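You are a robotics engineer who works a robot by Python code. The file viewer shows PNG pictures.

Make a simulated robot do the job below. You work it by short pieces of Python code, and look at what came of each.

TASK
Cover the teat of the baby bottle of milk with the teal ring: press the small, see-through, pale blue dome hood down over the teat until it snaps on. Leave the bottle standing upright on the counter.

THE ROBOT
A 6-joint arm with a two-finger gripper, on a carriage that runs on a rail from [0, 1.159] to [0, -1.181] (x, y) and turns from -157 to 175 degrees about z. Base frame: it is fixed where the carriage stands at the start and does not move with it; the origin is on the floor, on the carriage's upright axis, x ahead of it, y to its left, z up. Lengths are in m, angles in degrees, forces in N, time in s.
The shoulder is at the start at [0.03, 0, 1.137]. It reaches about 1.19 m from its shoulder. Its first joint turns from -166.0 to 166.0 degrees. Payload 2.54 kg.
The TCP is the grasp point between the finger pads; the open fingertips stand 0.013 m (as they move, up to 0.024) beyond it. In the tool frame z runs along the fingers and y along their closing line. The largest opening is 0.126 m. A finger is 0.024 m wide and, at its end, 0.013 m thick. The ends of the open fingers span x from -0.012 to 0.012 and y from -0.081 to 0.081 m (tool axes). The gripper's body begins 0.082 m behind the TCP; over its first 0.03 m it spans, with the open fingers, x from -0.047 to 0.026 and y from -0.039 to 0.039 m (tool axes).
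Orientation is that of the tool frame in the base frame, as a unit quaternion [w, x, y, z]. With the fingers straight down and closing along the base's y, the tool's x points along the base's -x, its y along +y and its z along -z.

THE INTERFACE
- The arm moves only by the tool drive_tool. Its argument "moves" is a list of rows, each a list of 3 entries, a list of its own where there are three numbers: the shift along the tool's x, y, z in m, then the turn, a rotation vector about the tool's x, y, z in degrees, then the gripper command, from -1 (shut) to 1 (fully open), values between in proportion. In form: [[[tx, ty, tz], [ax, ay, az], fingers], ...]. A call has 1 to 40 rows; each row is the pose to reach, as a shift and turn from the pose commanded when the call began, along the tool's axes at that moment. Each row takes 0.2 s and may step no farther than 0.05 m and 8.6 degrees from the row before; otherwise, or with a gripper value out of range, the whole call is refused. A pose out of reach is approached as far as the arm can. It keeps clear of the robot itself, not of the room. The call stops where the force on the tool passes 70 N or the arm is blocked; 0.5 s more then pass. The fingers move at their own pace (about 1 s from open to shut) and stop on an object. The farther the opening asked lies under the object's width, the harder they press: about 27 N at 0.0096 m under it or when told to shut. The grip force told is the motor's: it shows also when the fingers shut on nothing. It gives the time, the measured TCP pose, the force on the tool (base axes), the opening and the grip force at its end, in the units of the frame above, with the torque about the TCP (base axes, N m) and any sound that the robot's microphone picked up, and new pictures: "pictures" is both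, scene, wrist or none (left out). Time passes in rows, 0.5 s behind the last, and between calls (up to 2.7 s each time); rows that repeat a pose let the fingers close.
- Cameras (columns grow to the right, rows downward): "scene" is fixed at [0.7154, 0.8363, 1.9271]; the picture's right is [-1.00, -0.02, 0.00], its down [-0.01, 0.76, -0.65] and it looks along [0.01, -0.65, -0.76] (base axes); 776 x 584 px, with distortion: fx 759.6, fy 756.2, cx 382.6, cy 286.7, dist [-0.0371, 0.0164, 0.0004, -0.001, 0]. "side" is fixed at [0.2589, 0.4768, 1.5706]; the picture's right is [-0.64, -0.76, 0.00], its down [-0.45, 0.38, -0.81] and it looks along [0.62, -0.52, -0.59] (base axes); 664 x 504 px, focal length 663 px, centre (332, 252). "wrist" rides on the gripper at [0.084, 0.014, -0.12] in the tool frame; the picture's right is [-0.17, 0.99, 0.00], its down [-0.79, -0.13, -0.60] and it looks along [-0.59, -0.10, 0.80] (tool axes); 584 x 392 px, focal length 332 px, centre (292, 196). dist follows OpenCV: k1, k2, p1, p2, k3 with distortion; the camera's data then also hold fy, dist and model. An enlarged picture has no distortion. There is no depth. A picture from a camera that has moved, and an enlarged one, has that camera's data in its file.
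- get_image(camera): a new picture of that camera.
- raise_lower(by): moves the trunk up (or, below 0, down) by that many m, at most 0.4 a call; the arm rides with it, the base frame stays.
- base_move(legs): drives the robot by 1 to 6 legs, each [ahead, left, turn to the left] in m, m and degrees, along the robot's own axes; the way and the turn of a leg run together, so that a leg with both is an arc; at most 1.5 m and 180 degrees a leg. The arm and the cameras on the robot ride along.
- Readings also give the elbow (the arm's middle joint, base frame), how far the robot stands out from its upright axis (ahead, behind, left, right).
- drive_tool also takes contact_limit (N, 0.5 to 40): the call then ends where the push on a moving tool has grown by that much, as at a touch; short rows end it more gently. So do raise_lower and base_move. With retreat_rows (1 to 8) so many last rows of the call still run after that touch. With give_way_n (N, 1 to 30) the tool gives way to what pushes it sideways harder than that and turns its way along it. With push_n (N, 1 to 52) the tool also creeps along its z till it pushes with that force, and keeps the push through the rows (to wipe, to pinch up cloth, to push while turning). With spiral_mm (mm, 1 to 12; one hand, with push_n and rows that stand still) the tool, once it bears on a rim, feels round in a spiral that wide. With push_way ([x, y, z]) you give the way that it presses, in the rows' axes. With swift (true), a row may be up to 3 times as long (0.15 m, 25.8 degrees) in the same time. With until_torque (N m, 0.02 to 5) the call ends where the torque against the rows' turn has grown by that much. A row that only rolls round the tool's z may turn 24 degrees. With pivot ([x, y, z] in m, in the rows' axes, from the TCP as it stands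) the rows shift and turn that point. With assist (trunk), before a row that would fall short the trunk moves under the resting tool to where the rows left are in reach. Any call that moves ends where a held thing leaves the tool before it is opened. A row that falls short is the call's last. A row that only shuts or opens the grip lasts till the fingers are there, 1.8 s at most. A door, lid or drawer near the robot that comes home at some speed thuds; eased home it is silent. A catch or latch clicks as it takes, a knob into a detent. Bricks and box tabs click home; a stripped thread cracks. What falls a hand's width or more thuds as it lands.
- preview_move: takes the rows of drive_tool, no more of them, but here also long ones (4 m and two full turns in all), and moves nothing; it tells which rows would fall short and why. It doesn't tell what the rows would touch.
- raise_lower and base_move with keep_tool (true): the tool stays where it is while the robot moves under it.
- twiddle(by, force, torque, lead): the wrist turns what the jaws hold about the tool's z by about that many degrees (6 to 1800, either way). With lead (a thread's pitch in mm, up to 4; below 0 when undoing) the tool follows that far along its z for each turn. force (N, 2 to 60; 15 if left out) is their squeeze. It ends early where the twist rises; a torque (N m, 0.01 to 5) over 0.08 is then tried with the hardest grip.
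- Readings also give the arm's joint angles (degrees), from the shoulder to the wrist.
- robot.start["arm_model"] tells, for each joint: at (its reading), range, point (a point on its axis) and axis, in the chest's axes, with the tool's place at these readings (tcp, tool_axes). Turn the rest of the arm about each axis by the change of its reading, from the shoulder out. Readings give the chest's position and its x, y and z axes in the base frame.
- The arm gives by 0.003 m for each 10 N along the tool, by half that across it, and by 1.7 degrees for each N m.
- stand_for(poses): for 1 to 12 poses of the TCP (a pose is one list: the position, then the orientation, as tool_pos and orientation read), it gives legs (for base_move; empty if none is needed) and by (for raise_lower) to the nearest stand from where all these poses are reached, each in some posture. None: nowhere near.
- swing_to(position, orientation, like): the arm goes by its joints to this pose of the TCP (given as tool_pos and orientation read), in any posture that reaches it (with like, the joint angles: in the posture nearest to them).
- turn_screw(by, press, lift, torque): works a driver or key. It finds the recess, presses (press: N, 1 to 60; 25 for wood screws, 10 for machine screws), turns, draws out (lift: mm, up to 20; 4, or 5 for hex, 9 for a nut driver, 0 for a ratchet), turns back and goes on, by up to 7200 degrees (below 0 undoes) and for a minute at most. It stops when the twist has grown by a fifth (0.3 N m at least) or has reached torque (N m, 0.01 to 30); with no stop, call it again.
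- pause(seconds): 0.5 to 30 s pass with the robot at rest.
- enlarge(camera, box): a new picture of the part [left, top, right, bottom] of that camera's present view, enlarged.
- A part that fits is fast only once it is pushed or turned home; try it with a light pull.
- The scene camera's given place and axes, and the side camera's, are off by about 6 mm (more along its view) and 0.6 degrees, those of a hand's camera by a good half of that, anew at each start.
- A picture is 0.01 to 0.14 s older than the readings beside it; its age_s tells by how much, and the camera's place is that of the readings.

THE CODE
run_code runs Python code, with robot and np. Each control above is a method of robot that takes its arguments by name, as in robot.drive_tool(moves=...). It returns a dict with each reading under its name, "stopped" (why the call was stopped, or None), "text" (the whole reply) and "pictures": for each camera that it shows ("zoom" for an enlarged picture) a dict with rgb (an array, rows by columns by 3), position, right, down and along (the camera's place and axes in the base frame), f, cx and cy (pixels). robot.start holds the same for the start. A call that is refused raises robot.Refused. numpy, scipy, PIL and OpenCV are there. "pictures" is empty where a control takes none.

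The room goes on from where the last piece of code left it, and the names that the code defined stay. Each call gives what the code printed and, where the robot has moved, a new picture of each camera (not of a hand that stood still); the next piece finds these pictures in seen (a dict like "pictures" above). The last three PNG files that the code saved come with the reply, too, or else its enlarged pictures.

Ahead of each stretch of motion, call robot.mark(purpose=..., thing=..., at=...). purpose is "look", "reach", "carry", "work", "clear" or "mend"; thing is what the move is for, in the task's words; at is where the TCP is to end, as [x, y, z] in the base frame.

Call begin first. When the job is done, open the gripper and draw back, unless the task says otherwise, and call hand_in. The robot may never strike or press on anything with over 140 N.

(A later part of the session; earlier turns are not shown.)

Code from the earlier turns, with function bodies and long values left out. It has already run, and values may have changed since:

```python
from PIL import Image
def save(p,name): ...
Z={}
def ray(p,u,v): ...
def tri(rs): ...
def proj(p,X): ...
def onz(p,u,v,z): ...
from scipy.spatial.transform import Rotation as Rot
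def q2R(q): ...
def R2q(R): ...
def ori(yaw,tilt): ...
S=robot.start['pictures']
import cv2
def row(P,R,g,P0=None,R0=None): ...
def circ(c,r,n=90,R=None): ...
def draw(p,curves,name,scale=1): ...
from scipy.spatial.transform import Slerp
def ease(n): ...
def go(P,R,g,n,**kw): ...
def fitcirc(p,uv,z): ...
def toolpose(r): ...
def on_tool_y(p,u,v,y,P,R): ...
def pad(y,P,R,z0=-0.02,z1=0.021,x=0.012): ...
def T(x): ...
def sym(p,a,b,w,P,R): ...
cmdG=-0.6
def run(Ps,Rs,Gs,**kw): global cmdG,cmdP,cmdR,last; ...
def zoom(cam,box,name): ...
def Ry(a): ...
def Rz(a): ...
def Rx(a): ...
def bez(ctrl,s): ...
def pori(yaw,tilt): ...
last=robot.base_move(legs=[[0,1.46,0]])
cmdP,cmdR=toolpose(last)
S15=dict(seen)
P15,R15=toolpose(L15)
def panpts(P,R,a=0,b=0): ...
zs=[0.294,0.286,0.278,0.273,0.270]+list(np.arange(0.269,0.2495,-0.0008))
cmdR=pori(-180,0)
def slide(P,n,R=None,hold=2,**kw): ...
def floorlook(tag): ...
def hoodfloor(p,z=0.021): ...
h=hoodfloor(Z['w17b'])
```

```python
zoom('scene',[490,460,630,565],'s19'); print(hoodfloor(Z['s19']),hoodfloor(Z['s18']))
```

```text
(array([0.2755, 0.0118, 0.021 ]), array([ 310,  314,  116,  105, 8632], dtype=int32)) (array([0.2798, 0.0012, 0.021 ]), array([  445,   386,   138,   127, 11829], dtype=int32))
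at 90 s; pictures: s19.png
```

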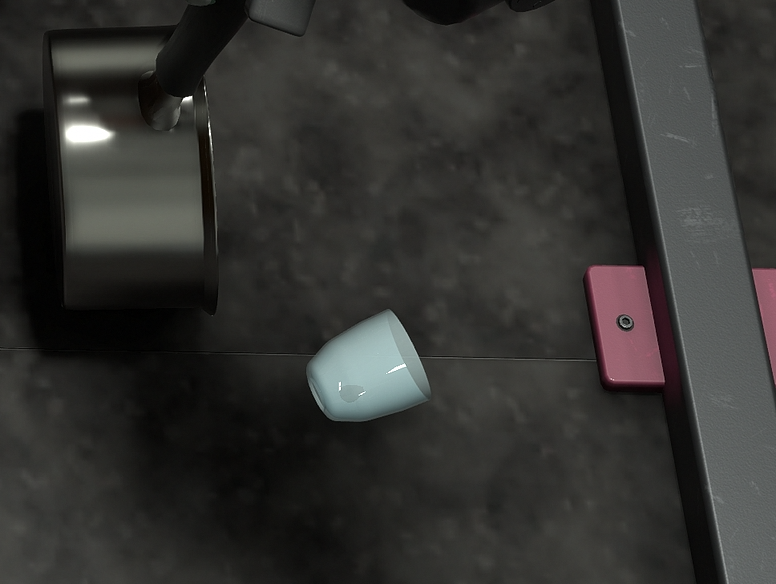

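```python
slide(cmdP+[0.003,0,0.008],5,R=pori(-166,0),hold=0)
last=robot.base_move(legs=[[0,0.115,0]]); print(last['text']); cmdP,_=toolpose(last)
floorlook('20'); print(hoodfloor(Z['w20']),hoodfloor(Z['s20']))
```

```text
time: 90.9
tool_pos: [0.3627, -0.0657, 0.2731]
orientation: [-0.001, 0.616, 0.787, -0.004]
contact_force: [-0.6, 0.5, -3.7]
ft_torque: [-0.03, 0.07, -0.01]
grip_width: 0.0211
grasp_force: 26.1
joint angles: [60.3, 75.2, 0.0, 159.4, -0.5, 90.0, 15.6]
elbow: [0.2425, 0.149, 0.897]
joints allow a turn about the tool's z of: [150.0, -180.0]
trunk travel left (down, up): [-0.001, 0.489]
robot x, y, heading: [0.0044, 0.5274, 0.1]
stands out: [0.418, 0.238, 0.864, 1.937]
chest position: [0.0004, 0.5255, 0.7806]
chest axes: [[1.0, -0.003, -0.0001], [0.003, 1.0, 0.0002], [0.0001, -0.0002, 1.0]]
cmd [ 0.363  -0.0651  0.2738] [0.     0.6157 0.788  0.    ]
time: 92.3
tool_pos: [0.3643, 0.0488, 0.2757]
orientation: [0.001, 0.616, 0.788, -0.001]
contact_force: [0.6, -0.5, -4.1]
ft_torque: [-0.06, 0.06, 0.01]
grip_width: 0.0209
grasp_force: 25.4
joint angles: [60.4, 75.0, 0.0, 159.4, -0.2, 89.8, 15.5]
elbow: [0.2439, 0.2635, 0.8983]
trunk travel left (down, up): [-0.001, 0.489]
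robot x, y, heading: [-0.0022, 0.6362, -0.1]
stands out: [0.416, 0.237, 0.75, 2.05]
chest position: [0.0016, 0.6384, 0.781]
chest axes: [[1.0, -0.0007, -0.0001], [0.0007, 1.0, 0.0002], [0.0001, -0.0002, 1.0]]
Traceback (most recent call last):
  File "code37", line 4, in <module>
    floorlook('20'); print(hoodfloor(Z['w20']),hoodfloor(Z['s20']))
    ~~~~~~~~~^^^^^^
  File "code34", line 9, in floorlook
    zoom('scene',[u-55,v-45,u+65,v+45],'s'+tag); zoom('wrist',[150,0,390,161],'w'+tag)
    ~~~~^^^^^^^^^^^^^^^^^^^^^^^^^^^^^^^^^^^^^^^
  File "code17", line 11, in zoom
    p=robot.enlarge(camera=cam,box=[int(b) for b in box])['pictures']['zoom']; Z[name]=p; save(p,name+'.png'); return p
      ~~~~~~~~~~~~~^^^^^^^^^^^^^^^^^^^^^^^^^^^^^^^^^^^^^^
Refused: 585 is not a number from 0 to 584
at 92 s; pictures: scene, wrist, side
```

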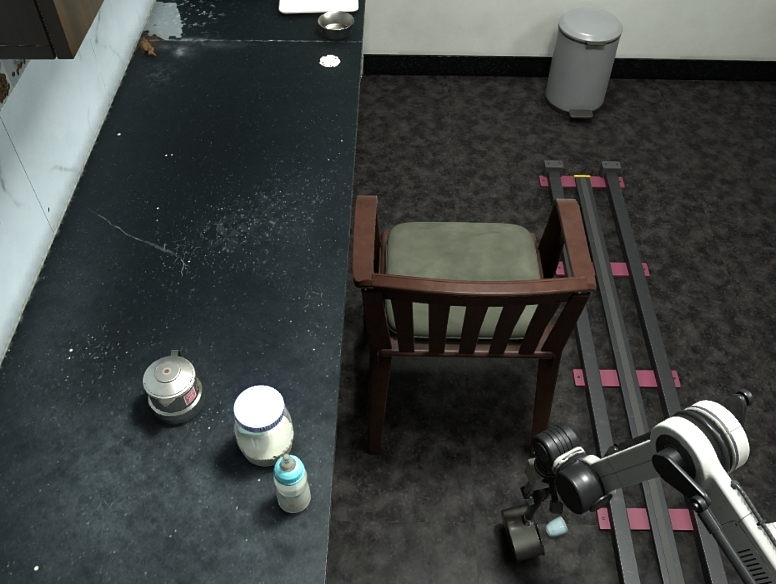

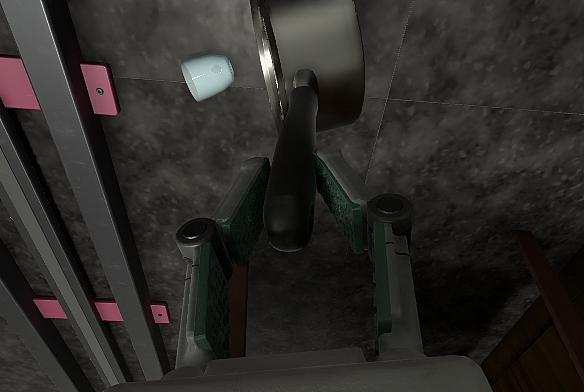

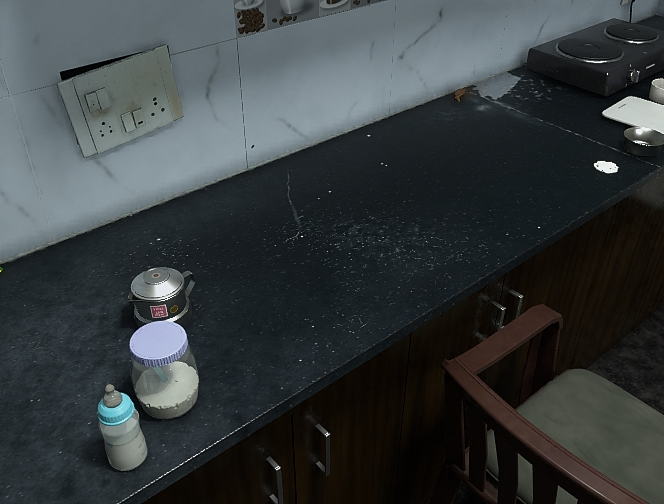

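```python
def floorlook(tag):
    u,v=proj(S['scene'],[cmdP[0]-0.02,cmdP[1],0.03]); v=min(v,538)
    zoom('scene',[u-55,v-45,u+65,v+45],'s'+tag); zoom('wrist',[150,0,390,161],'w'+tag)
floorlook('20'); print(hoodfloor(Z['w20']),hoodfloor(Z['s20']))
P,R=toolpose(last)
for k in ('w20','s20'): draw(Z[k],panpts(P,R,9,3),k+'.png',2 if k[0]=='w' else 1)
print('dome',onz(seen['wrist'],231,69,0.016),'rim',onz(seen['wrist'],189,83,0.024),'plate',onz(seen['wrist'],104,64,0.01),onz(seen['wrist'],117,115,0.01))
for nm,u,v,p,PR in (('now',305,80,seen['wrist'],(P,R)),('before',311,82,S15['wrist'],(P15,R15))):
    o,d=ray(p,u,v); o=PR[1].inv().apply(o-PR[0]); d=PR[1].inv().apply(d); print(nm,o+d*(0.13-o[2])/d[2])
```

```text
(array([0.2734, 0.0155, 0.021 ]), array([  83,  136,  120,  105, 8236], dtype=int32)) (array([0.2754, 0.0118, 0.021 ]), array([  437,   155,   137,   123, 11779], dtype=int32))
dome [0.29628066 0.02156288 0.016     ] rim [0.25045821 0.00511498 0.024     ] plate [0.15408002 0.01420604 0.01      ] [ 0.15418167 -0.04613668  0.01      ]
now [0.00620525 0.00870955 0.13      ]
before [0.00406301 0.0134171  0.13      ]
at 92 s; pictures: w20.png, s20.png
```

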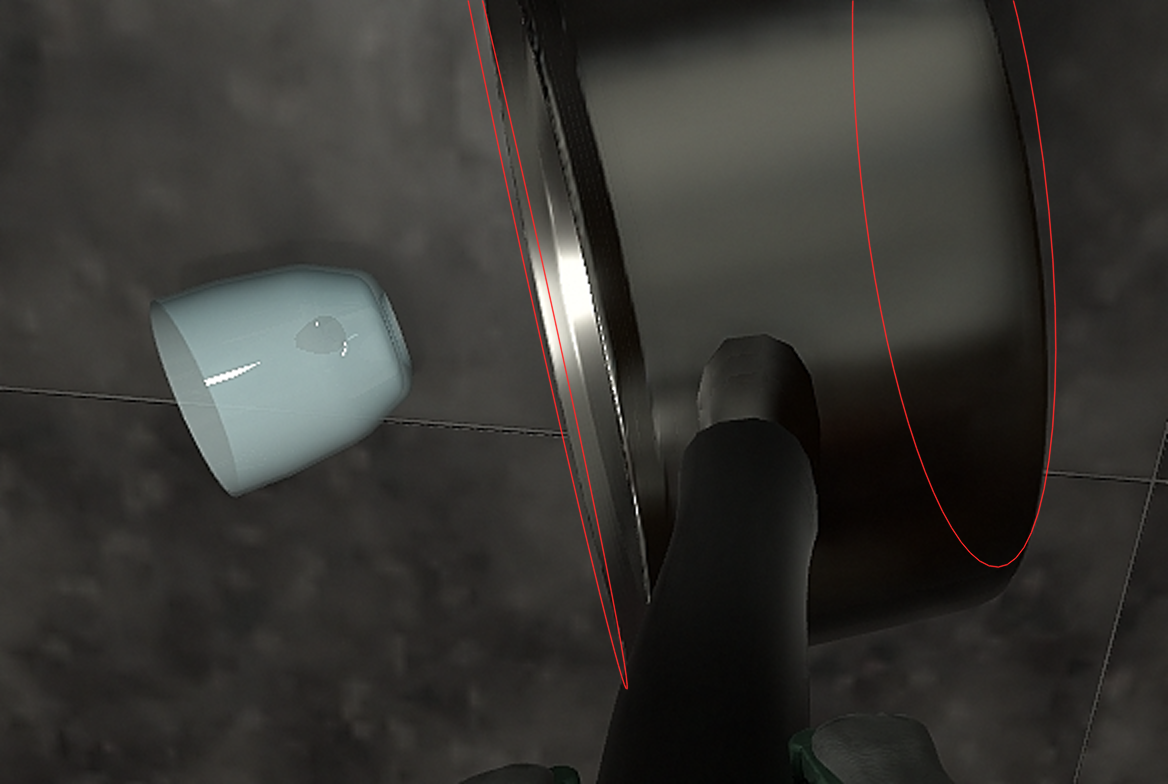

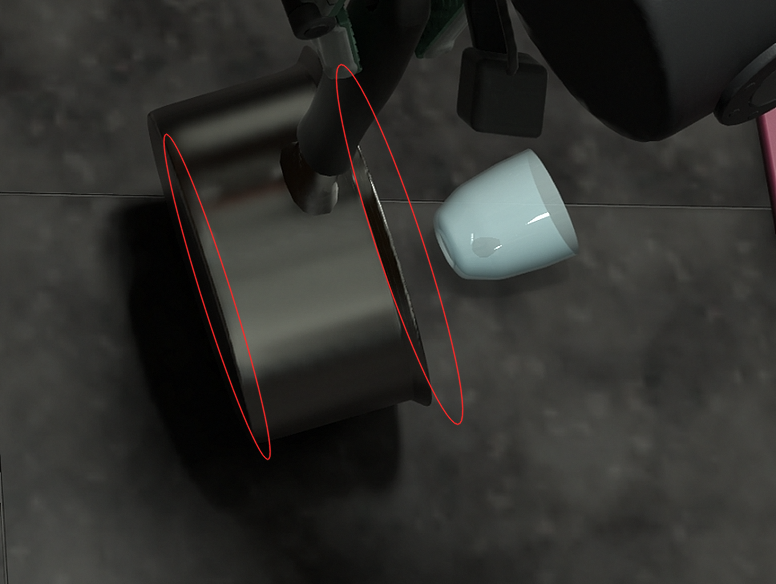

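```python
def dirs(yaw): 
    f=np.array([np.cos(np.radians(yaw)),np.sin(np.radians(yaw)),0]); return f,np.cross([0,0,1],f)
f,l=dirs(-166)
A=cmdP.copy()
Ps=[A+0.013*l*k+f*0.012*k+np.array([0,0,-0.007])*k for k in (0.15,0.5,0.85,1)]
Ps+=[Ps[-1]+f*d for d in list(np.arange(0.005,0.0651,0.005))+[0.068,0.068,0.068]]
run(Ps,[cmdR]*len(Ps),[cmdG]*len(Ps))
floorlook('21'); print(hoodfloor(Z['w21']),hoodfloor(Z['s21']))
```

```text
time: 97.1
tool_pos: [0.2907, 0.0171, 0.267]
orientation: [0.001, 0.616, 0.788, 0.001]
contact_force: [1.8, 0.1, -1.0]
mean force: [1.12, 0.11, -0.4]
ft_torque: [0.08, -0.36, -0.02]
grip_width: 0.0212
grasp_force: 26.6
joint angles: [67.3, 75.7, 0.0, 160.0, 0.2, 90.0, 8.6]
elbow: [0.1959, 0.2419, 0.8909]
joints allow a turn about the tool's z of: [160.0, -180.0]
trunk travel left (down, up): [-0.001, 0.489]
robot x, y, heading: [0.0015, 0.6362, -0.2]
stands out: [0.339, 0.238, 0.749, 2.051]
chest position: [0.0014, 0.6399, 0.7816]
chest axes: [[1.0, -0.0007, 0.0], [0.0007, 1.0, 0.0], [0.0, 0.0, 1.0]]
cmd [0.2898 0.0168 0.2687] [0.     0.6157 0.788  0.    ]
(array([0.2443, 0.0145, 0.021 ]), array([ 178,   75,  124,  109, 9660], dtype=int32)) (array([0.2365, 0.009 , 0.021 ]), array([ 383,  222,   87,  116, 6998], dtype=int32))
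at 97 s; pictures: scene, wrist, side, s21.png, w21.png
```

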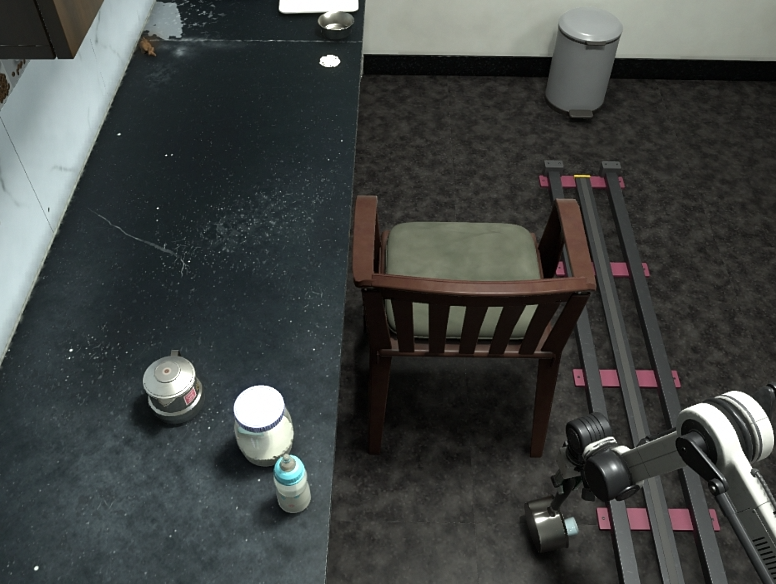

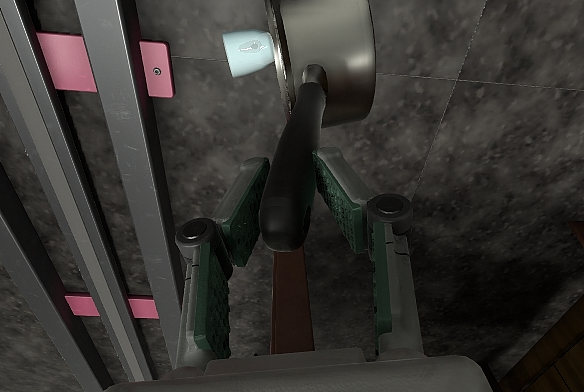

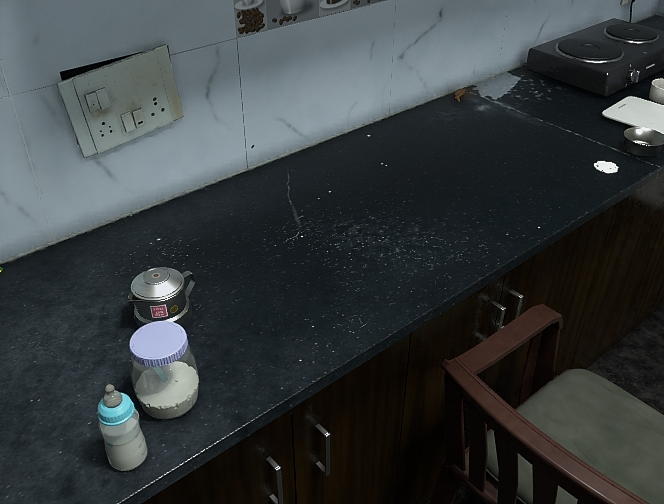

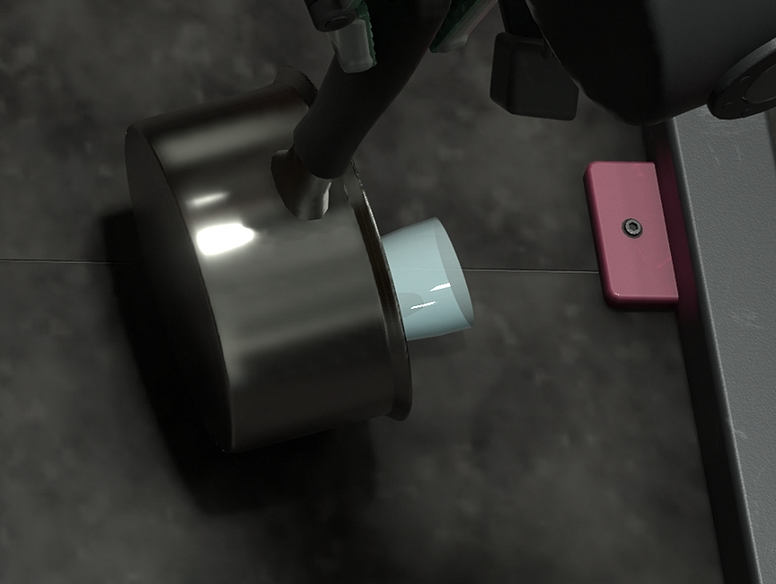

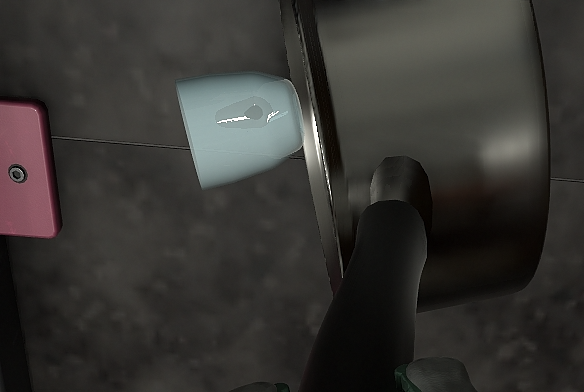

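```python
f,l=dirs(-157)
A=cmdP.copy()
ds=[0.002]+list(np.arange(0.006,0.0551,0.004))+[0.056,0.056,0.056]
Ps=[A+f*d+np.array([0,0,0.0004]) for d in ds]
run(Ps,[pori(-166+3*min(1,d/0.03),0) for d in ds],[cmdG]*len(Ps))
floorlook('22'); print(hoodfloor(Z['w22']),hoodfloor(Z['s22']))
```

```text
time: 100.5
tool_pos: [0.2374, -0.0044, 0.2668]
orientation: [0.001, 0.595, 0.804, 0.001]
contact_force: [1.5, 0.2, -0.5]
mean force: [1.3, 0.23, -0.31]
ft_torque: [0.1, -0.22, 0.02]
grip_width: 0.0212
grasp_force: 25.7
joint angles: [72.1, 75.9, 0.0, 159.7, 0.1, 90.0, 0.9]
elbow: [0.1627, 0.2274, 0.8899]
joints allow a turn about the tool's z of: [170.0, -170.0]
trunk travel left (down, up): [-0.001, 0.489]
robot x, y, heading: [0.0015, 0.6362, -0.2]
stands out: [0.285, 0.238, 0.749, 2.051]
chest position: [0.0014, 0.6399, 0.7817]
chest axes: [[1.0, -0.0007, 0.0], [0.0007, 1.0, 0.0], [0.0, 0.0, 1.0]]
cmd [ 0.2383 -0.005   0.2691] [0.     0.5948 0.8039 0.    ]
(array([ 0.1909, -0.0037,  0.021 ]), array([  176,    59,   126,   111, 10167], dtype=int32)) (array([ 0.1803, -0.0115,  0.021 ]), array([ 395,  223,   79,  114, 5784], dtype=int32))
at 101 s; pictures: scene, wrist, side, s22.png, w22.png
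```

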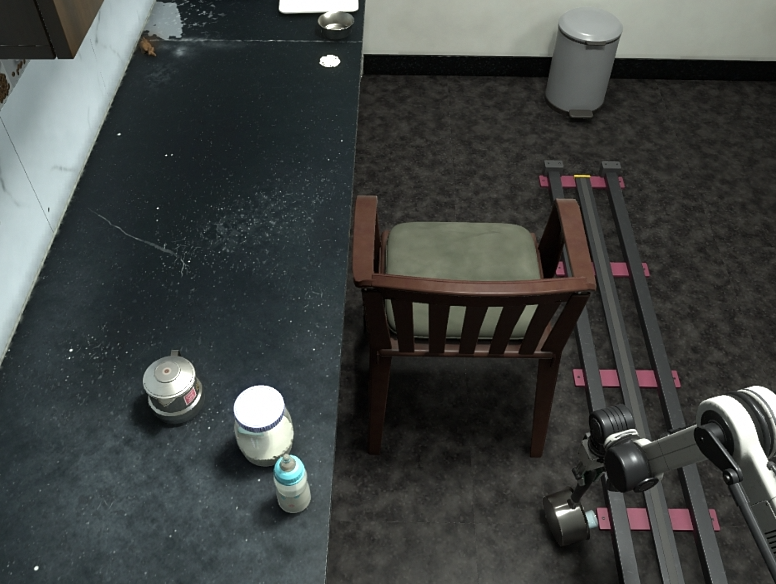

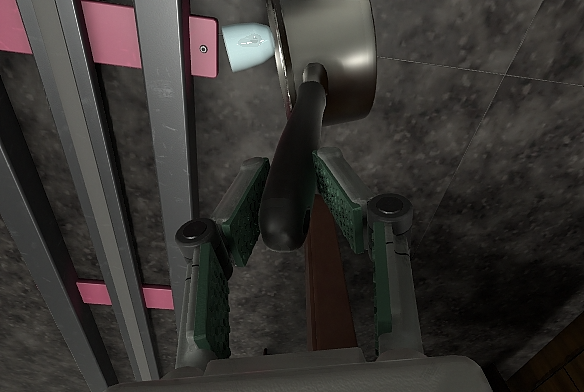

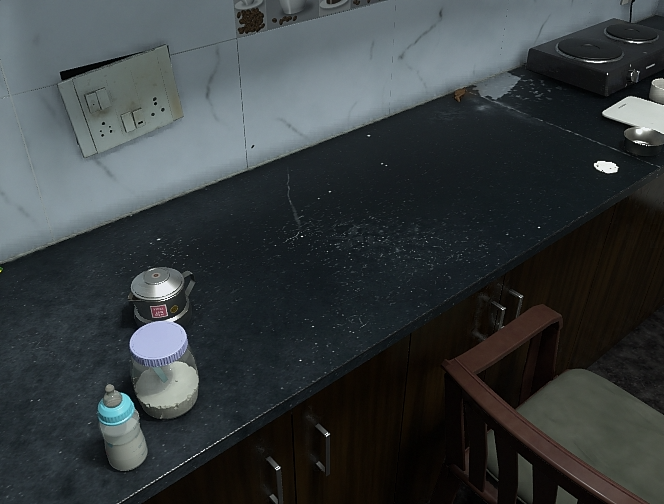

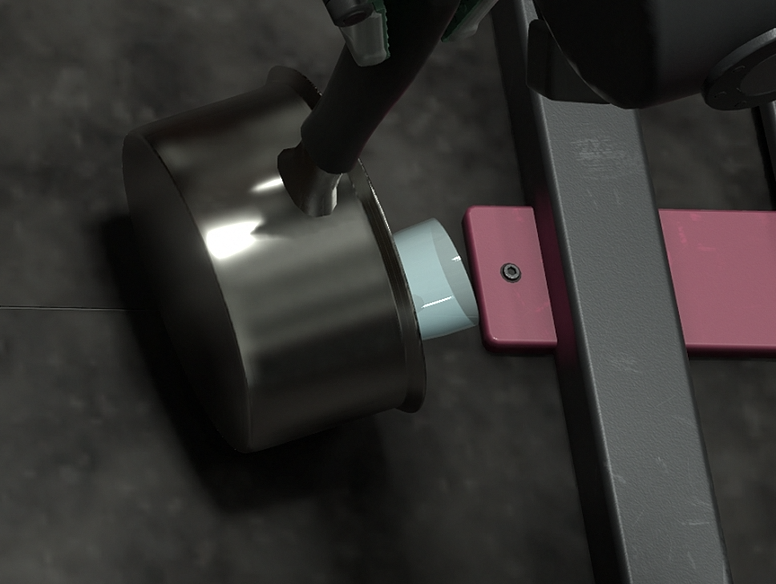

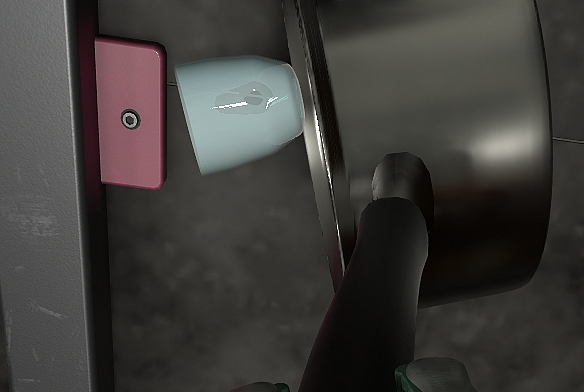

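```python
f,l=dirs(-172)
A=cmdP.copy()
ds=list(np.arange(0.002,0.0341,0.0025))+[0.034,0.034,0.034]
run([A+f*d for d in ds],[pori(-163-10*d/0.034,0) for d in ds],[cmdG]*len(ds),contact_limit=2.5)
floorlook('23')
```

```text
time: 103.9
tool_pos: [0.2049, -0.0107, 0.2665]
orientation: [0.0, 0.663, 0.749, -0.001]
contact_force: [0.4, -0.1, -3.5]
mean force: [0.49, -0.26, -2.93]
ft_torque: [-0.04, -0.01, -0.04]
grip_width: 0.0212
grasp_force: 26.4
joint angles: [74.9, 75.6, 0.0, 160.4, -0.2, 89.9, 8.0]
elbow: [0.1447, 0.2213, 0.8913]
joints allow a turn about the tool's z of: [160.0, -180.0]
trunk travel left (down, up): [-0.001, 0.489]
robot x, y, heading: [0.0015, 0.6362, -0.2]
stands out: [0.251, 0.238, 0.749, 2.051]
chest position: [0.0014, 0.6398, 0.7816]
chest axes: [[1.0, -0.0007, 0.0], [0.0007, 1.0, 0.0001], [0.0, -0.0001, 1.0]]
cmd [ 0.2046 -0.0098  0.2691] [0.     0.6626 0.749  0.    ]
at 104 s; pictures: scene, wrist, side, s23.png, w23.png
```

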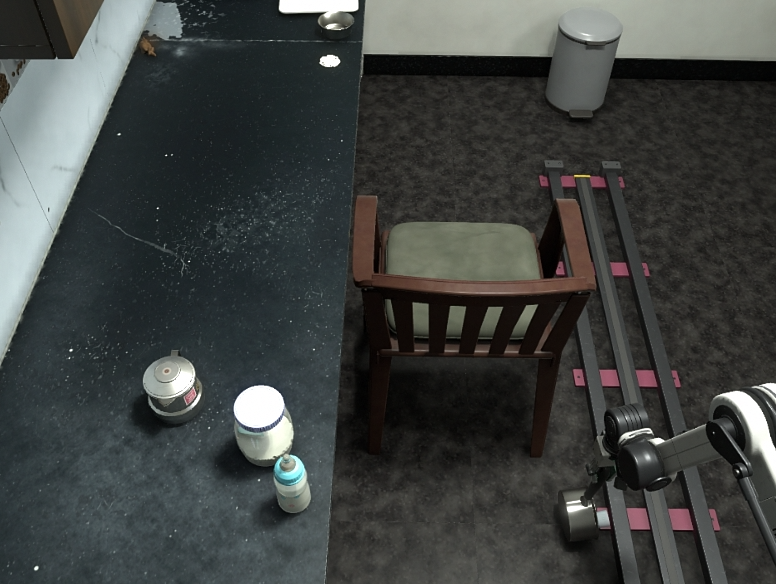

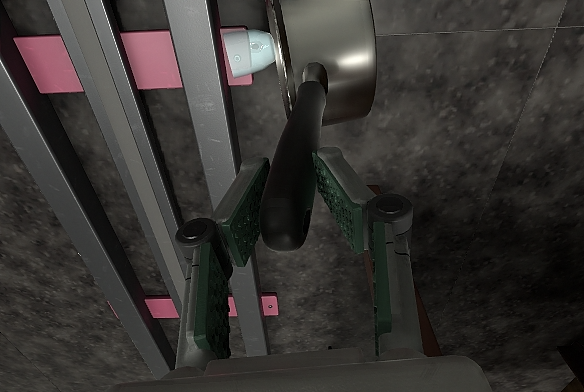

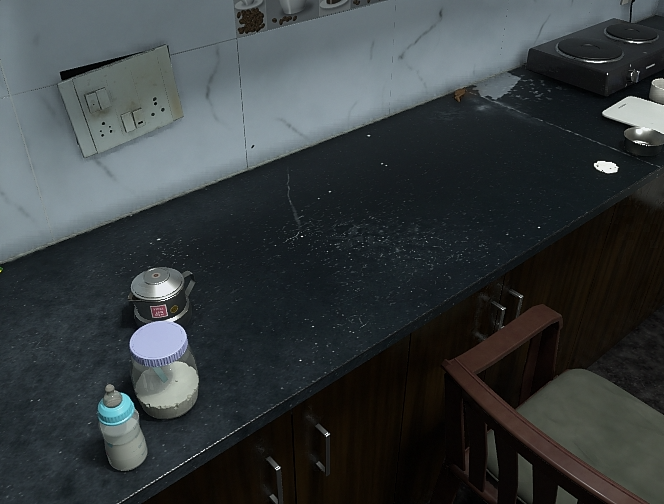

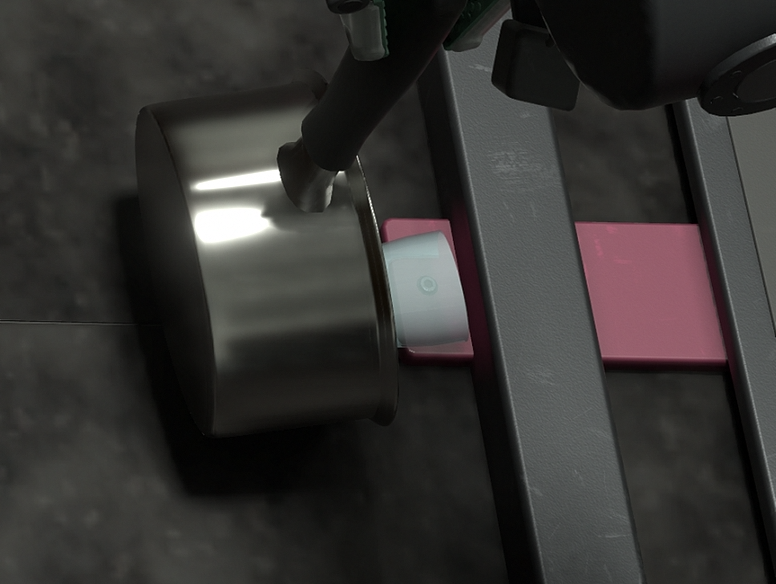

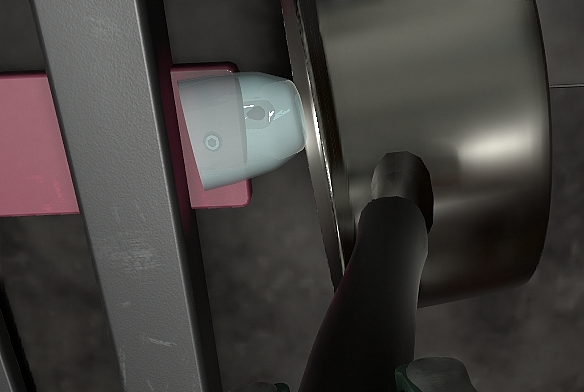

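```python
f,l=dirs(-177)
A=cmdP.copy()
ds=list(np.arange(0.002,0.0181,0.002))+[0.018,0.018]
run([A+f*d for d in ds],[pori(-173-4*d/0.018,0) for d in ds],[cmdG]*len(ds),contact_limit=2.5)
floorlook('24')
```

```text
time: 106.3
tool_pos: [0.1871, -0.0116, 0.2685]
orientation: [0.006, 0.687, 0.727, 0.003]
contact_force: [2.0, 0.3, -3.5]
mean force: [2.12, 0.01, -3.43]
ft_torque: [-0.02, -0.36, 0.01]
grip_width: 0.0212
grasp_force: 26.7
joint angles: [76.7, 75.4, 0.0, 161.0, 0.7, 89.6, 10.1]
elbow: [0.1305, 0.2169, 0.8929]
joints allow a turn about the tool's z of: [160.0, -180.0]
trunk travel left (down, up): [-0.001, 0.489]
robot x, y, heading: [0.0015, 0.6362, -0.2]
stands out: [0.238, 0.238, 0.749, 2.051]
chest position: [0.0014, 0.6398, 0.7816]
chest axes: [[1.0, -0.0006, 0.0], [0.0006, 1.0, 0.0002], [0.0, -0.0002, 1.0]]
cmd [ 0.1866 -0.0107  0.2691] [0.     0.6884 0.7254 0.    ]
at 106 s; pictures: scene, wrist, side, s24.png, w24.png
```

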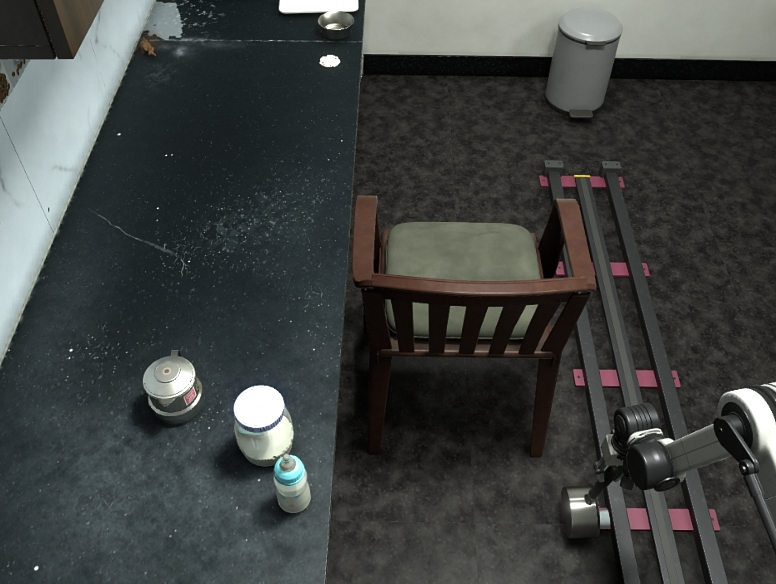

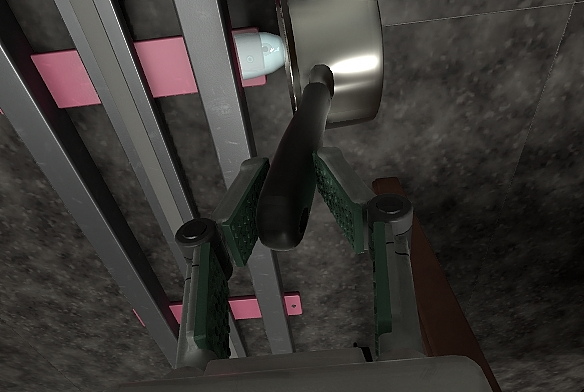

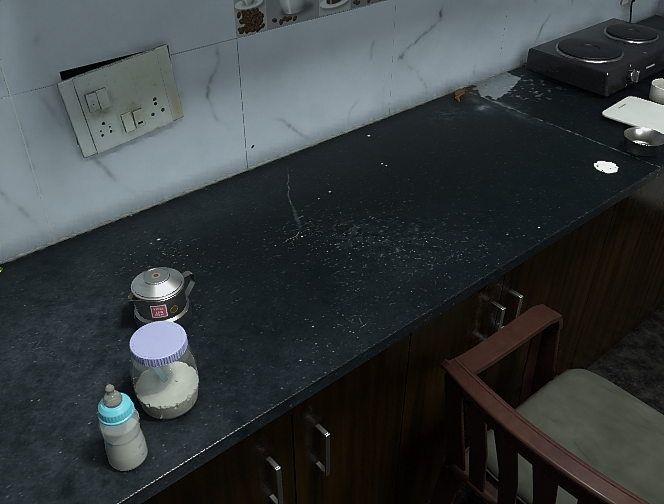

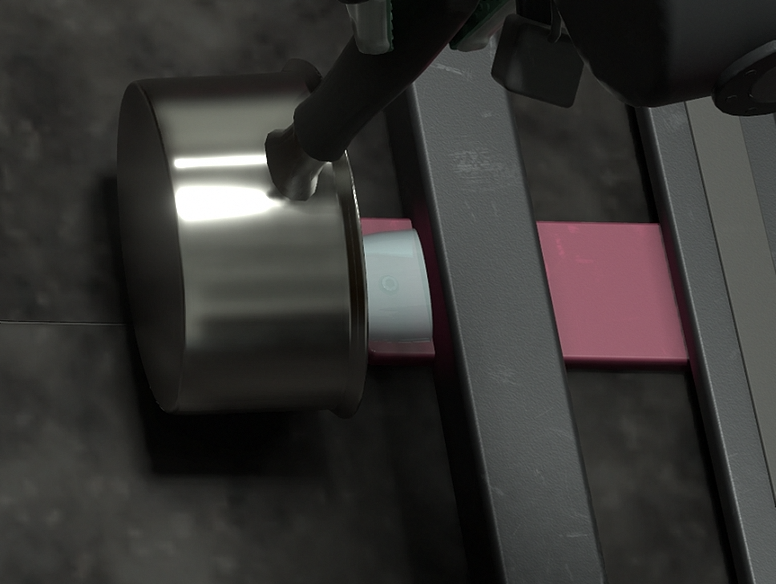

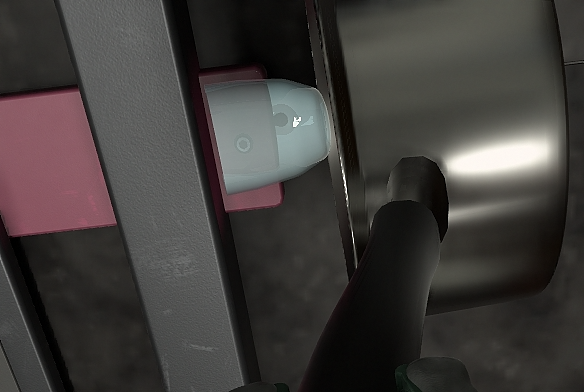

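```python
L24=last
p=zoom('wrist',[225,15,335,89],'w24z'); Image.fromarray(np.asarray(p['rgb']).astype(np.uint8)).resize((1168,784),Image.LANCZOS).point(lambda v:int(255*(v/255)**0.6)).save('w24z.png')
p=zoom('wrist',[215,0,405,128],'w24y'); Image.fromarray(np.asarray(p['rgb']).astype(np.uint8)).resize((1168,784),Image.LANCZOS).point(lambda v:int(255*(v/255)**0.6)).save('w24y.png')
Image.fromarray(np.asarray(Z['w23']['rgb']).astype(np.uint8)).resize((1168,784),Image.LANCZOS).point(lambda v:int(255*(v/255)**0.6)).save('w23y.png')
```

```text
at 106 s; pictures: w24z.png, w24y.png, w23y.png
```

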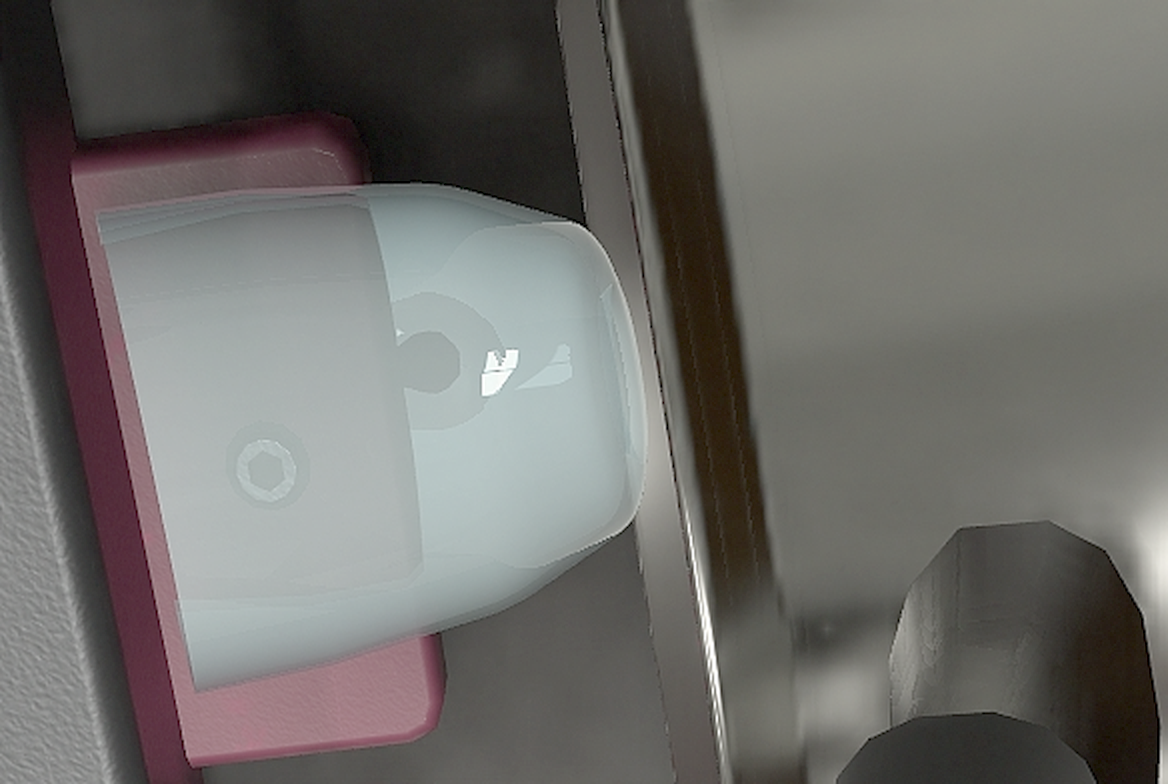

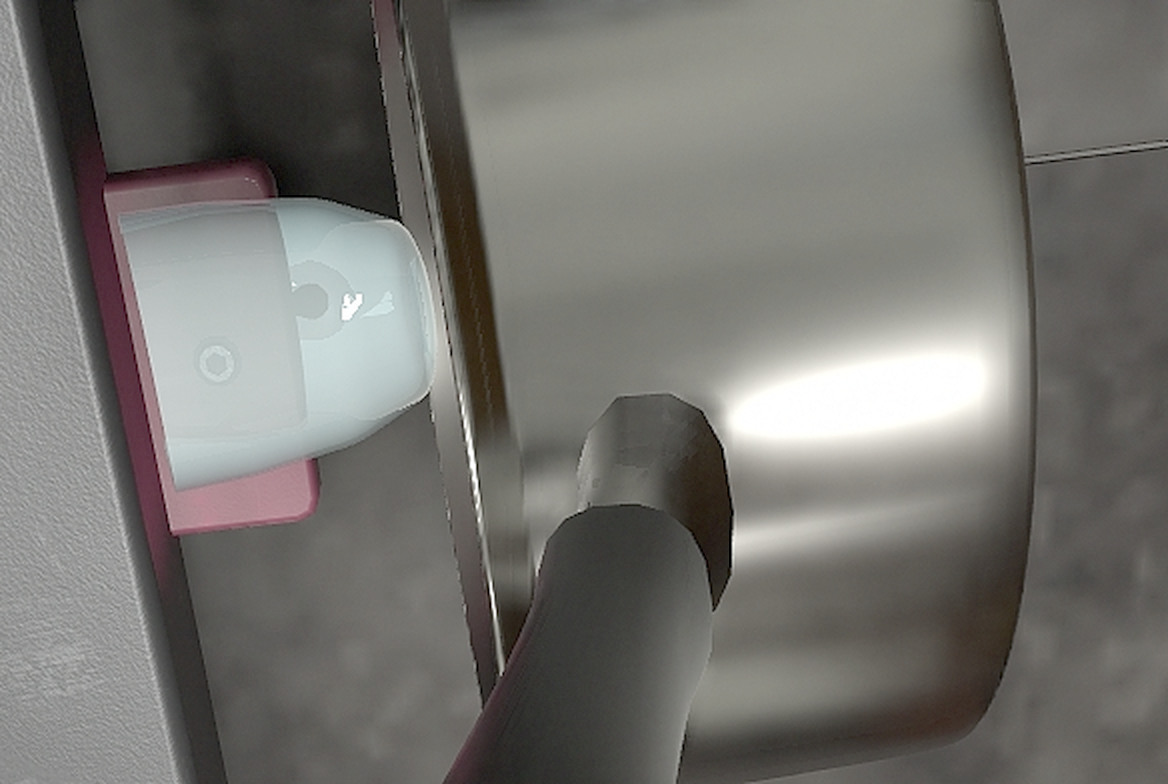

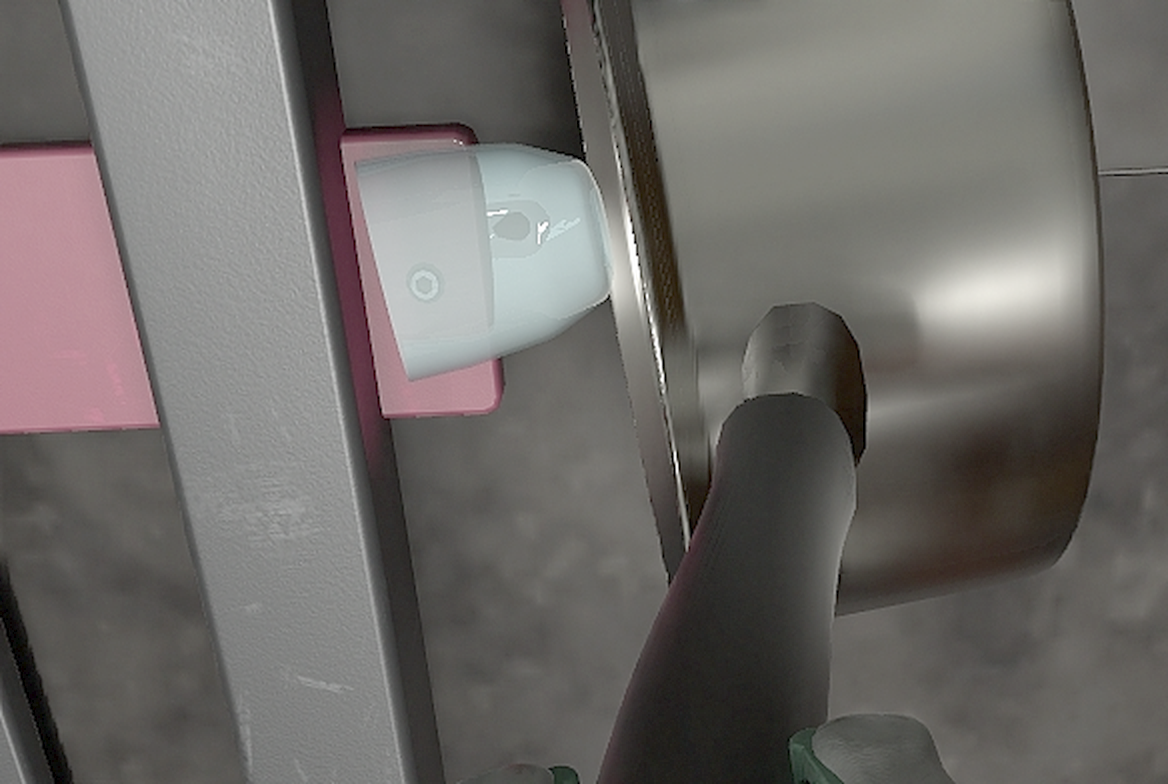

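```python
f,l=dirs(-177)
A=cmdP.copy()
seq=[(0,0,-0.0015),(0,0.002,-0.0025),(0.0005,0.006,-0.0025),(0.001,0.003,-0.0025),(0.001,-0.003,-0.0025),(0.0015,-0.005,-0.0025),(0.002,0,-0.0025),(0.002,0.006,-0.0025),(0.002,0.004,-0.0025),(0.002,0.002,-0.0025),(0.002,0.002,-0.0025),(0.002,0.002,-0.0025)]
run([A+f*a+l*b+np.array([0,0,c]) for a,b,c in seq],[cmdR]*len(seq),[cmdG]*len(seq))
floorlook('25')
def wz(box,name):
    p=zoom('wrist',box,name); Image.fromarray(np.asarray(p['rgb']).astype(np.uint8)).resize((876,588),Image.LANCZOS).point(lambda v:int(255*(v/255)**0.65)).save(name+'.png')
wz([225,15,335,89],'w25z')
```

```text
time: 108.9
tool_pos: [0.1843, -0.0138, 0.2657]
orientation: [0.004, 0.687, 0.727, 0.0]
contact_force: [0.3, -0.4, 0.1]
mean force: [0.61, -0.05, 0.1]
ft_torque: [-0.06, -0.29, -0.04]
grip_width: 0.0212
grasp_force: 26.7
joint angles: [76.8, 75.7, 0.0, 160.8, 0.3, 89.7, 10.0]
elbow: [0.1293, 0.221, 0.8918]
joints allow a turn about the tool's z of: [160.0, -180.0]
trunk travel left (down, up): [-0.001, 0.489]
robot x, y, heading: [0.0015, 0.6362, -0.2]
stands out: [0.238, 0.238, 0.749, 2.051]
chest position: [0.0014, 0.6399, 0.7817]
chest axes: [[1.0, -0.0007, 0.0], [0.0007, 1.0, 0.0], [0.0, 0.0, 1.0]]
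cmd [ 0.1847 -0.0128  0.2666] [0.     0.6884 0.7254 0.    ]
at 109 s; pictures: scene, wrist, side, s25.png, w25.png, w25z.png
```

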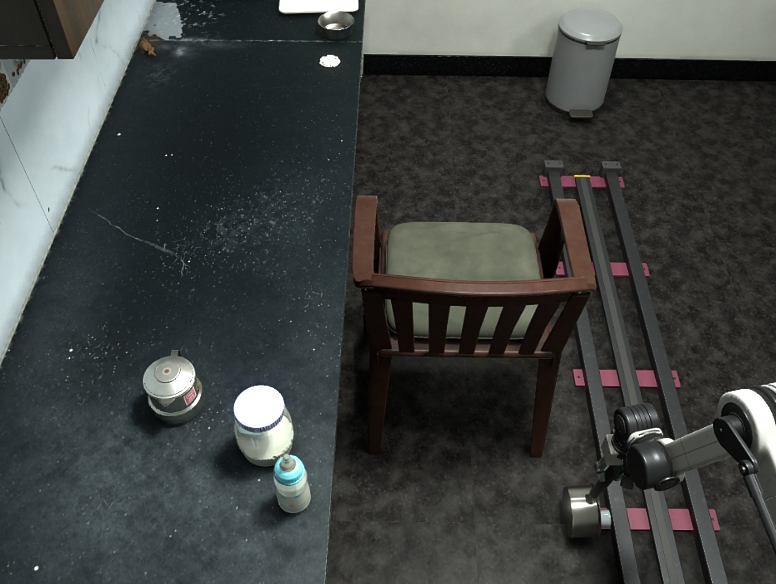

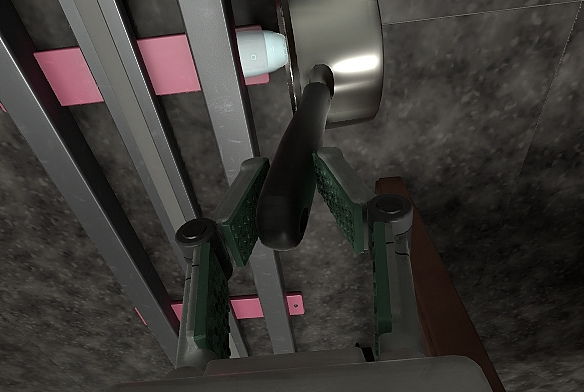

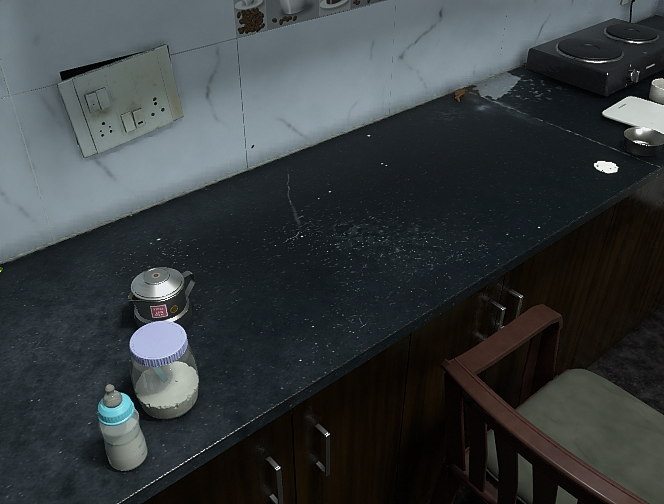

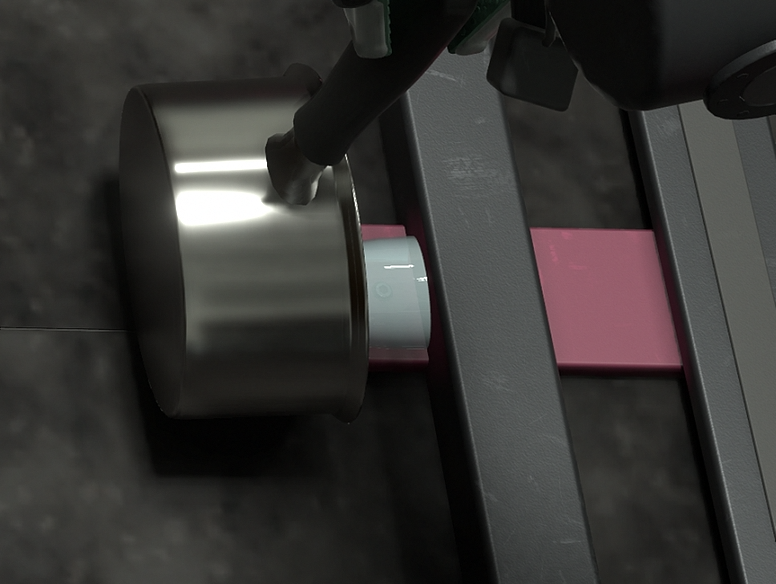

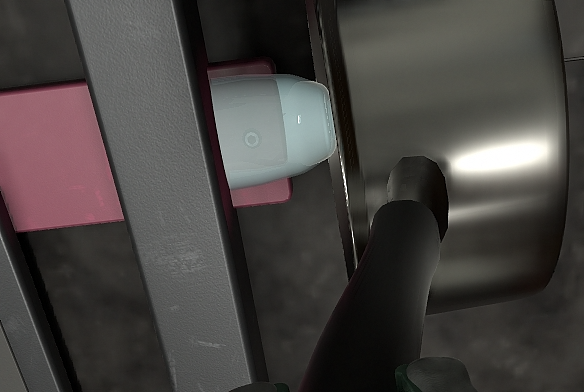

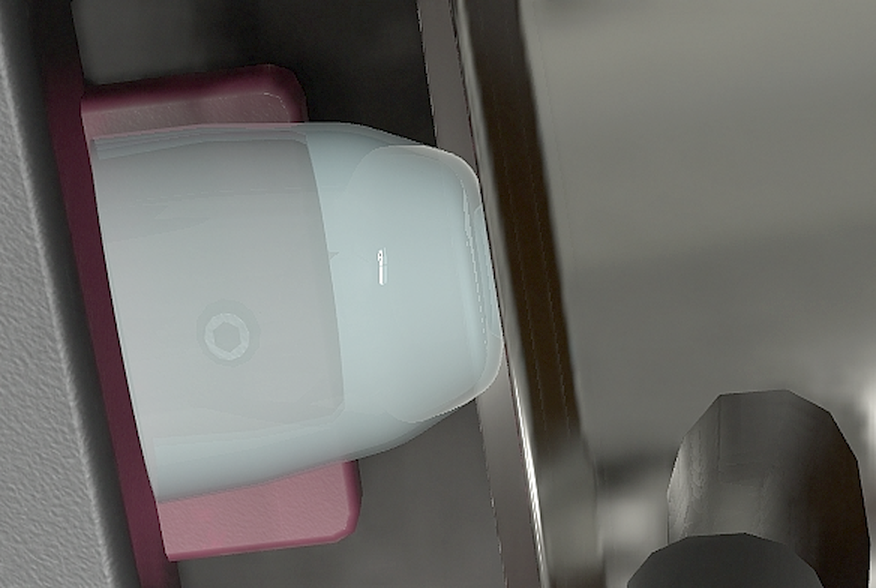

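```python
f,l=dirs(-180)
A=cmdP.copy()
ds=list(np.arange(0.002,0.0221,0.002))+[0.022,0.022]
run([A+f*d+np.array([0,0,0.0003]) for d in ds],[pori(-177-3*d/0.022,0) for d in ds],[cmdG]*len(ds),contact_limit=2.2)
floorlook('26')
```

```text
time: 110.8
tool_pos: [0.1754, -0.0144, 0.2664]
orientation: [0.002, 0.697, 0.717, -0.001]
contact_force: [0.5, -0.2, -2.2]
ft_torque: [-0.03, -0.11, -0.01]
grip_width: 0.0212
grasp_force: 26.3
joint angles: [77.4, 75.6, 0.0, 161.0, -0.1, 89.8, 11.0]
elbow: [0.1246, 0.2169, 0.8906]
joints allow a turn about the tool's z of: [160.0, -180.0]
trunk travel left (down, up): [-0.001, 0.489]
robot x, y, heading: [0.0015, 0.6362, -0.2]
stands out: [0.238, 0.238, 0.749, 2.051]
chest position: [0.0014, 0.6399, 0.7817]
chest axes: [[1.0, -0.0007, 0.0], [0.0007, 1.0, 0.0001], [0.0, -0.0001, 1.0]]
stopped in row 7: the force on the tool changed by as much as was asked; the commanded pose now lies on the row's line, as far along as the tool got
cmd [ 0.1754 -0.0144  0.2664] [ 0.002  0.697  0.717 -0.001]
at 111 s; pictures: scene, wrist, side, s26.png, w26.png
```

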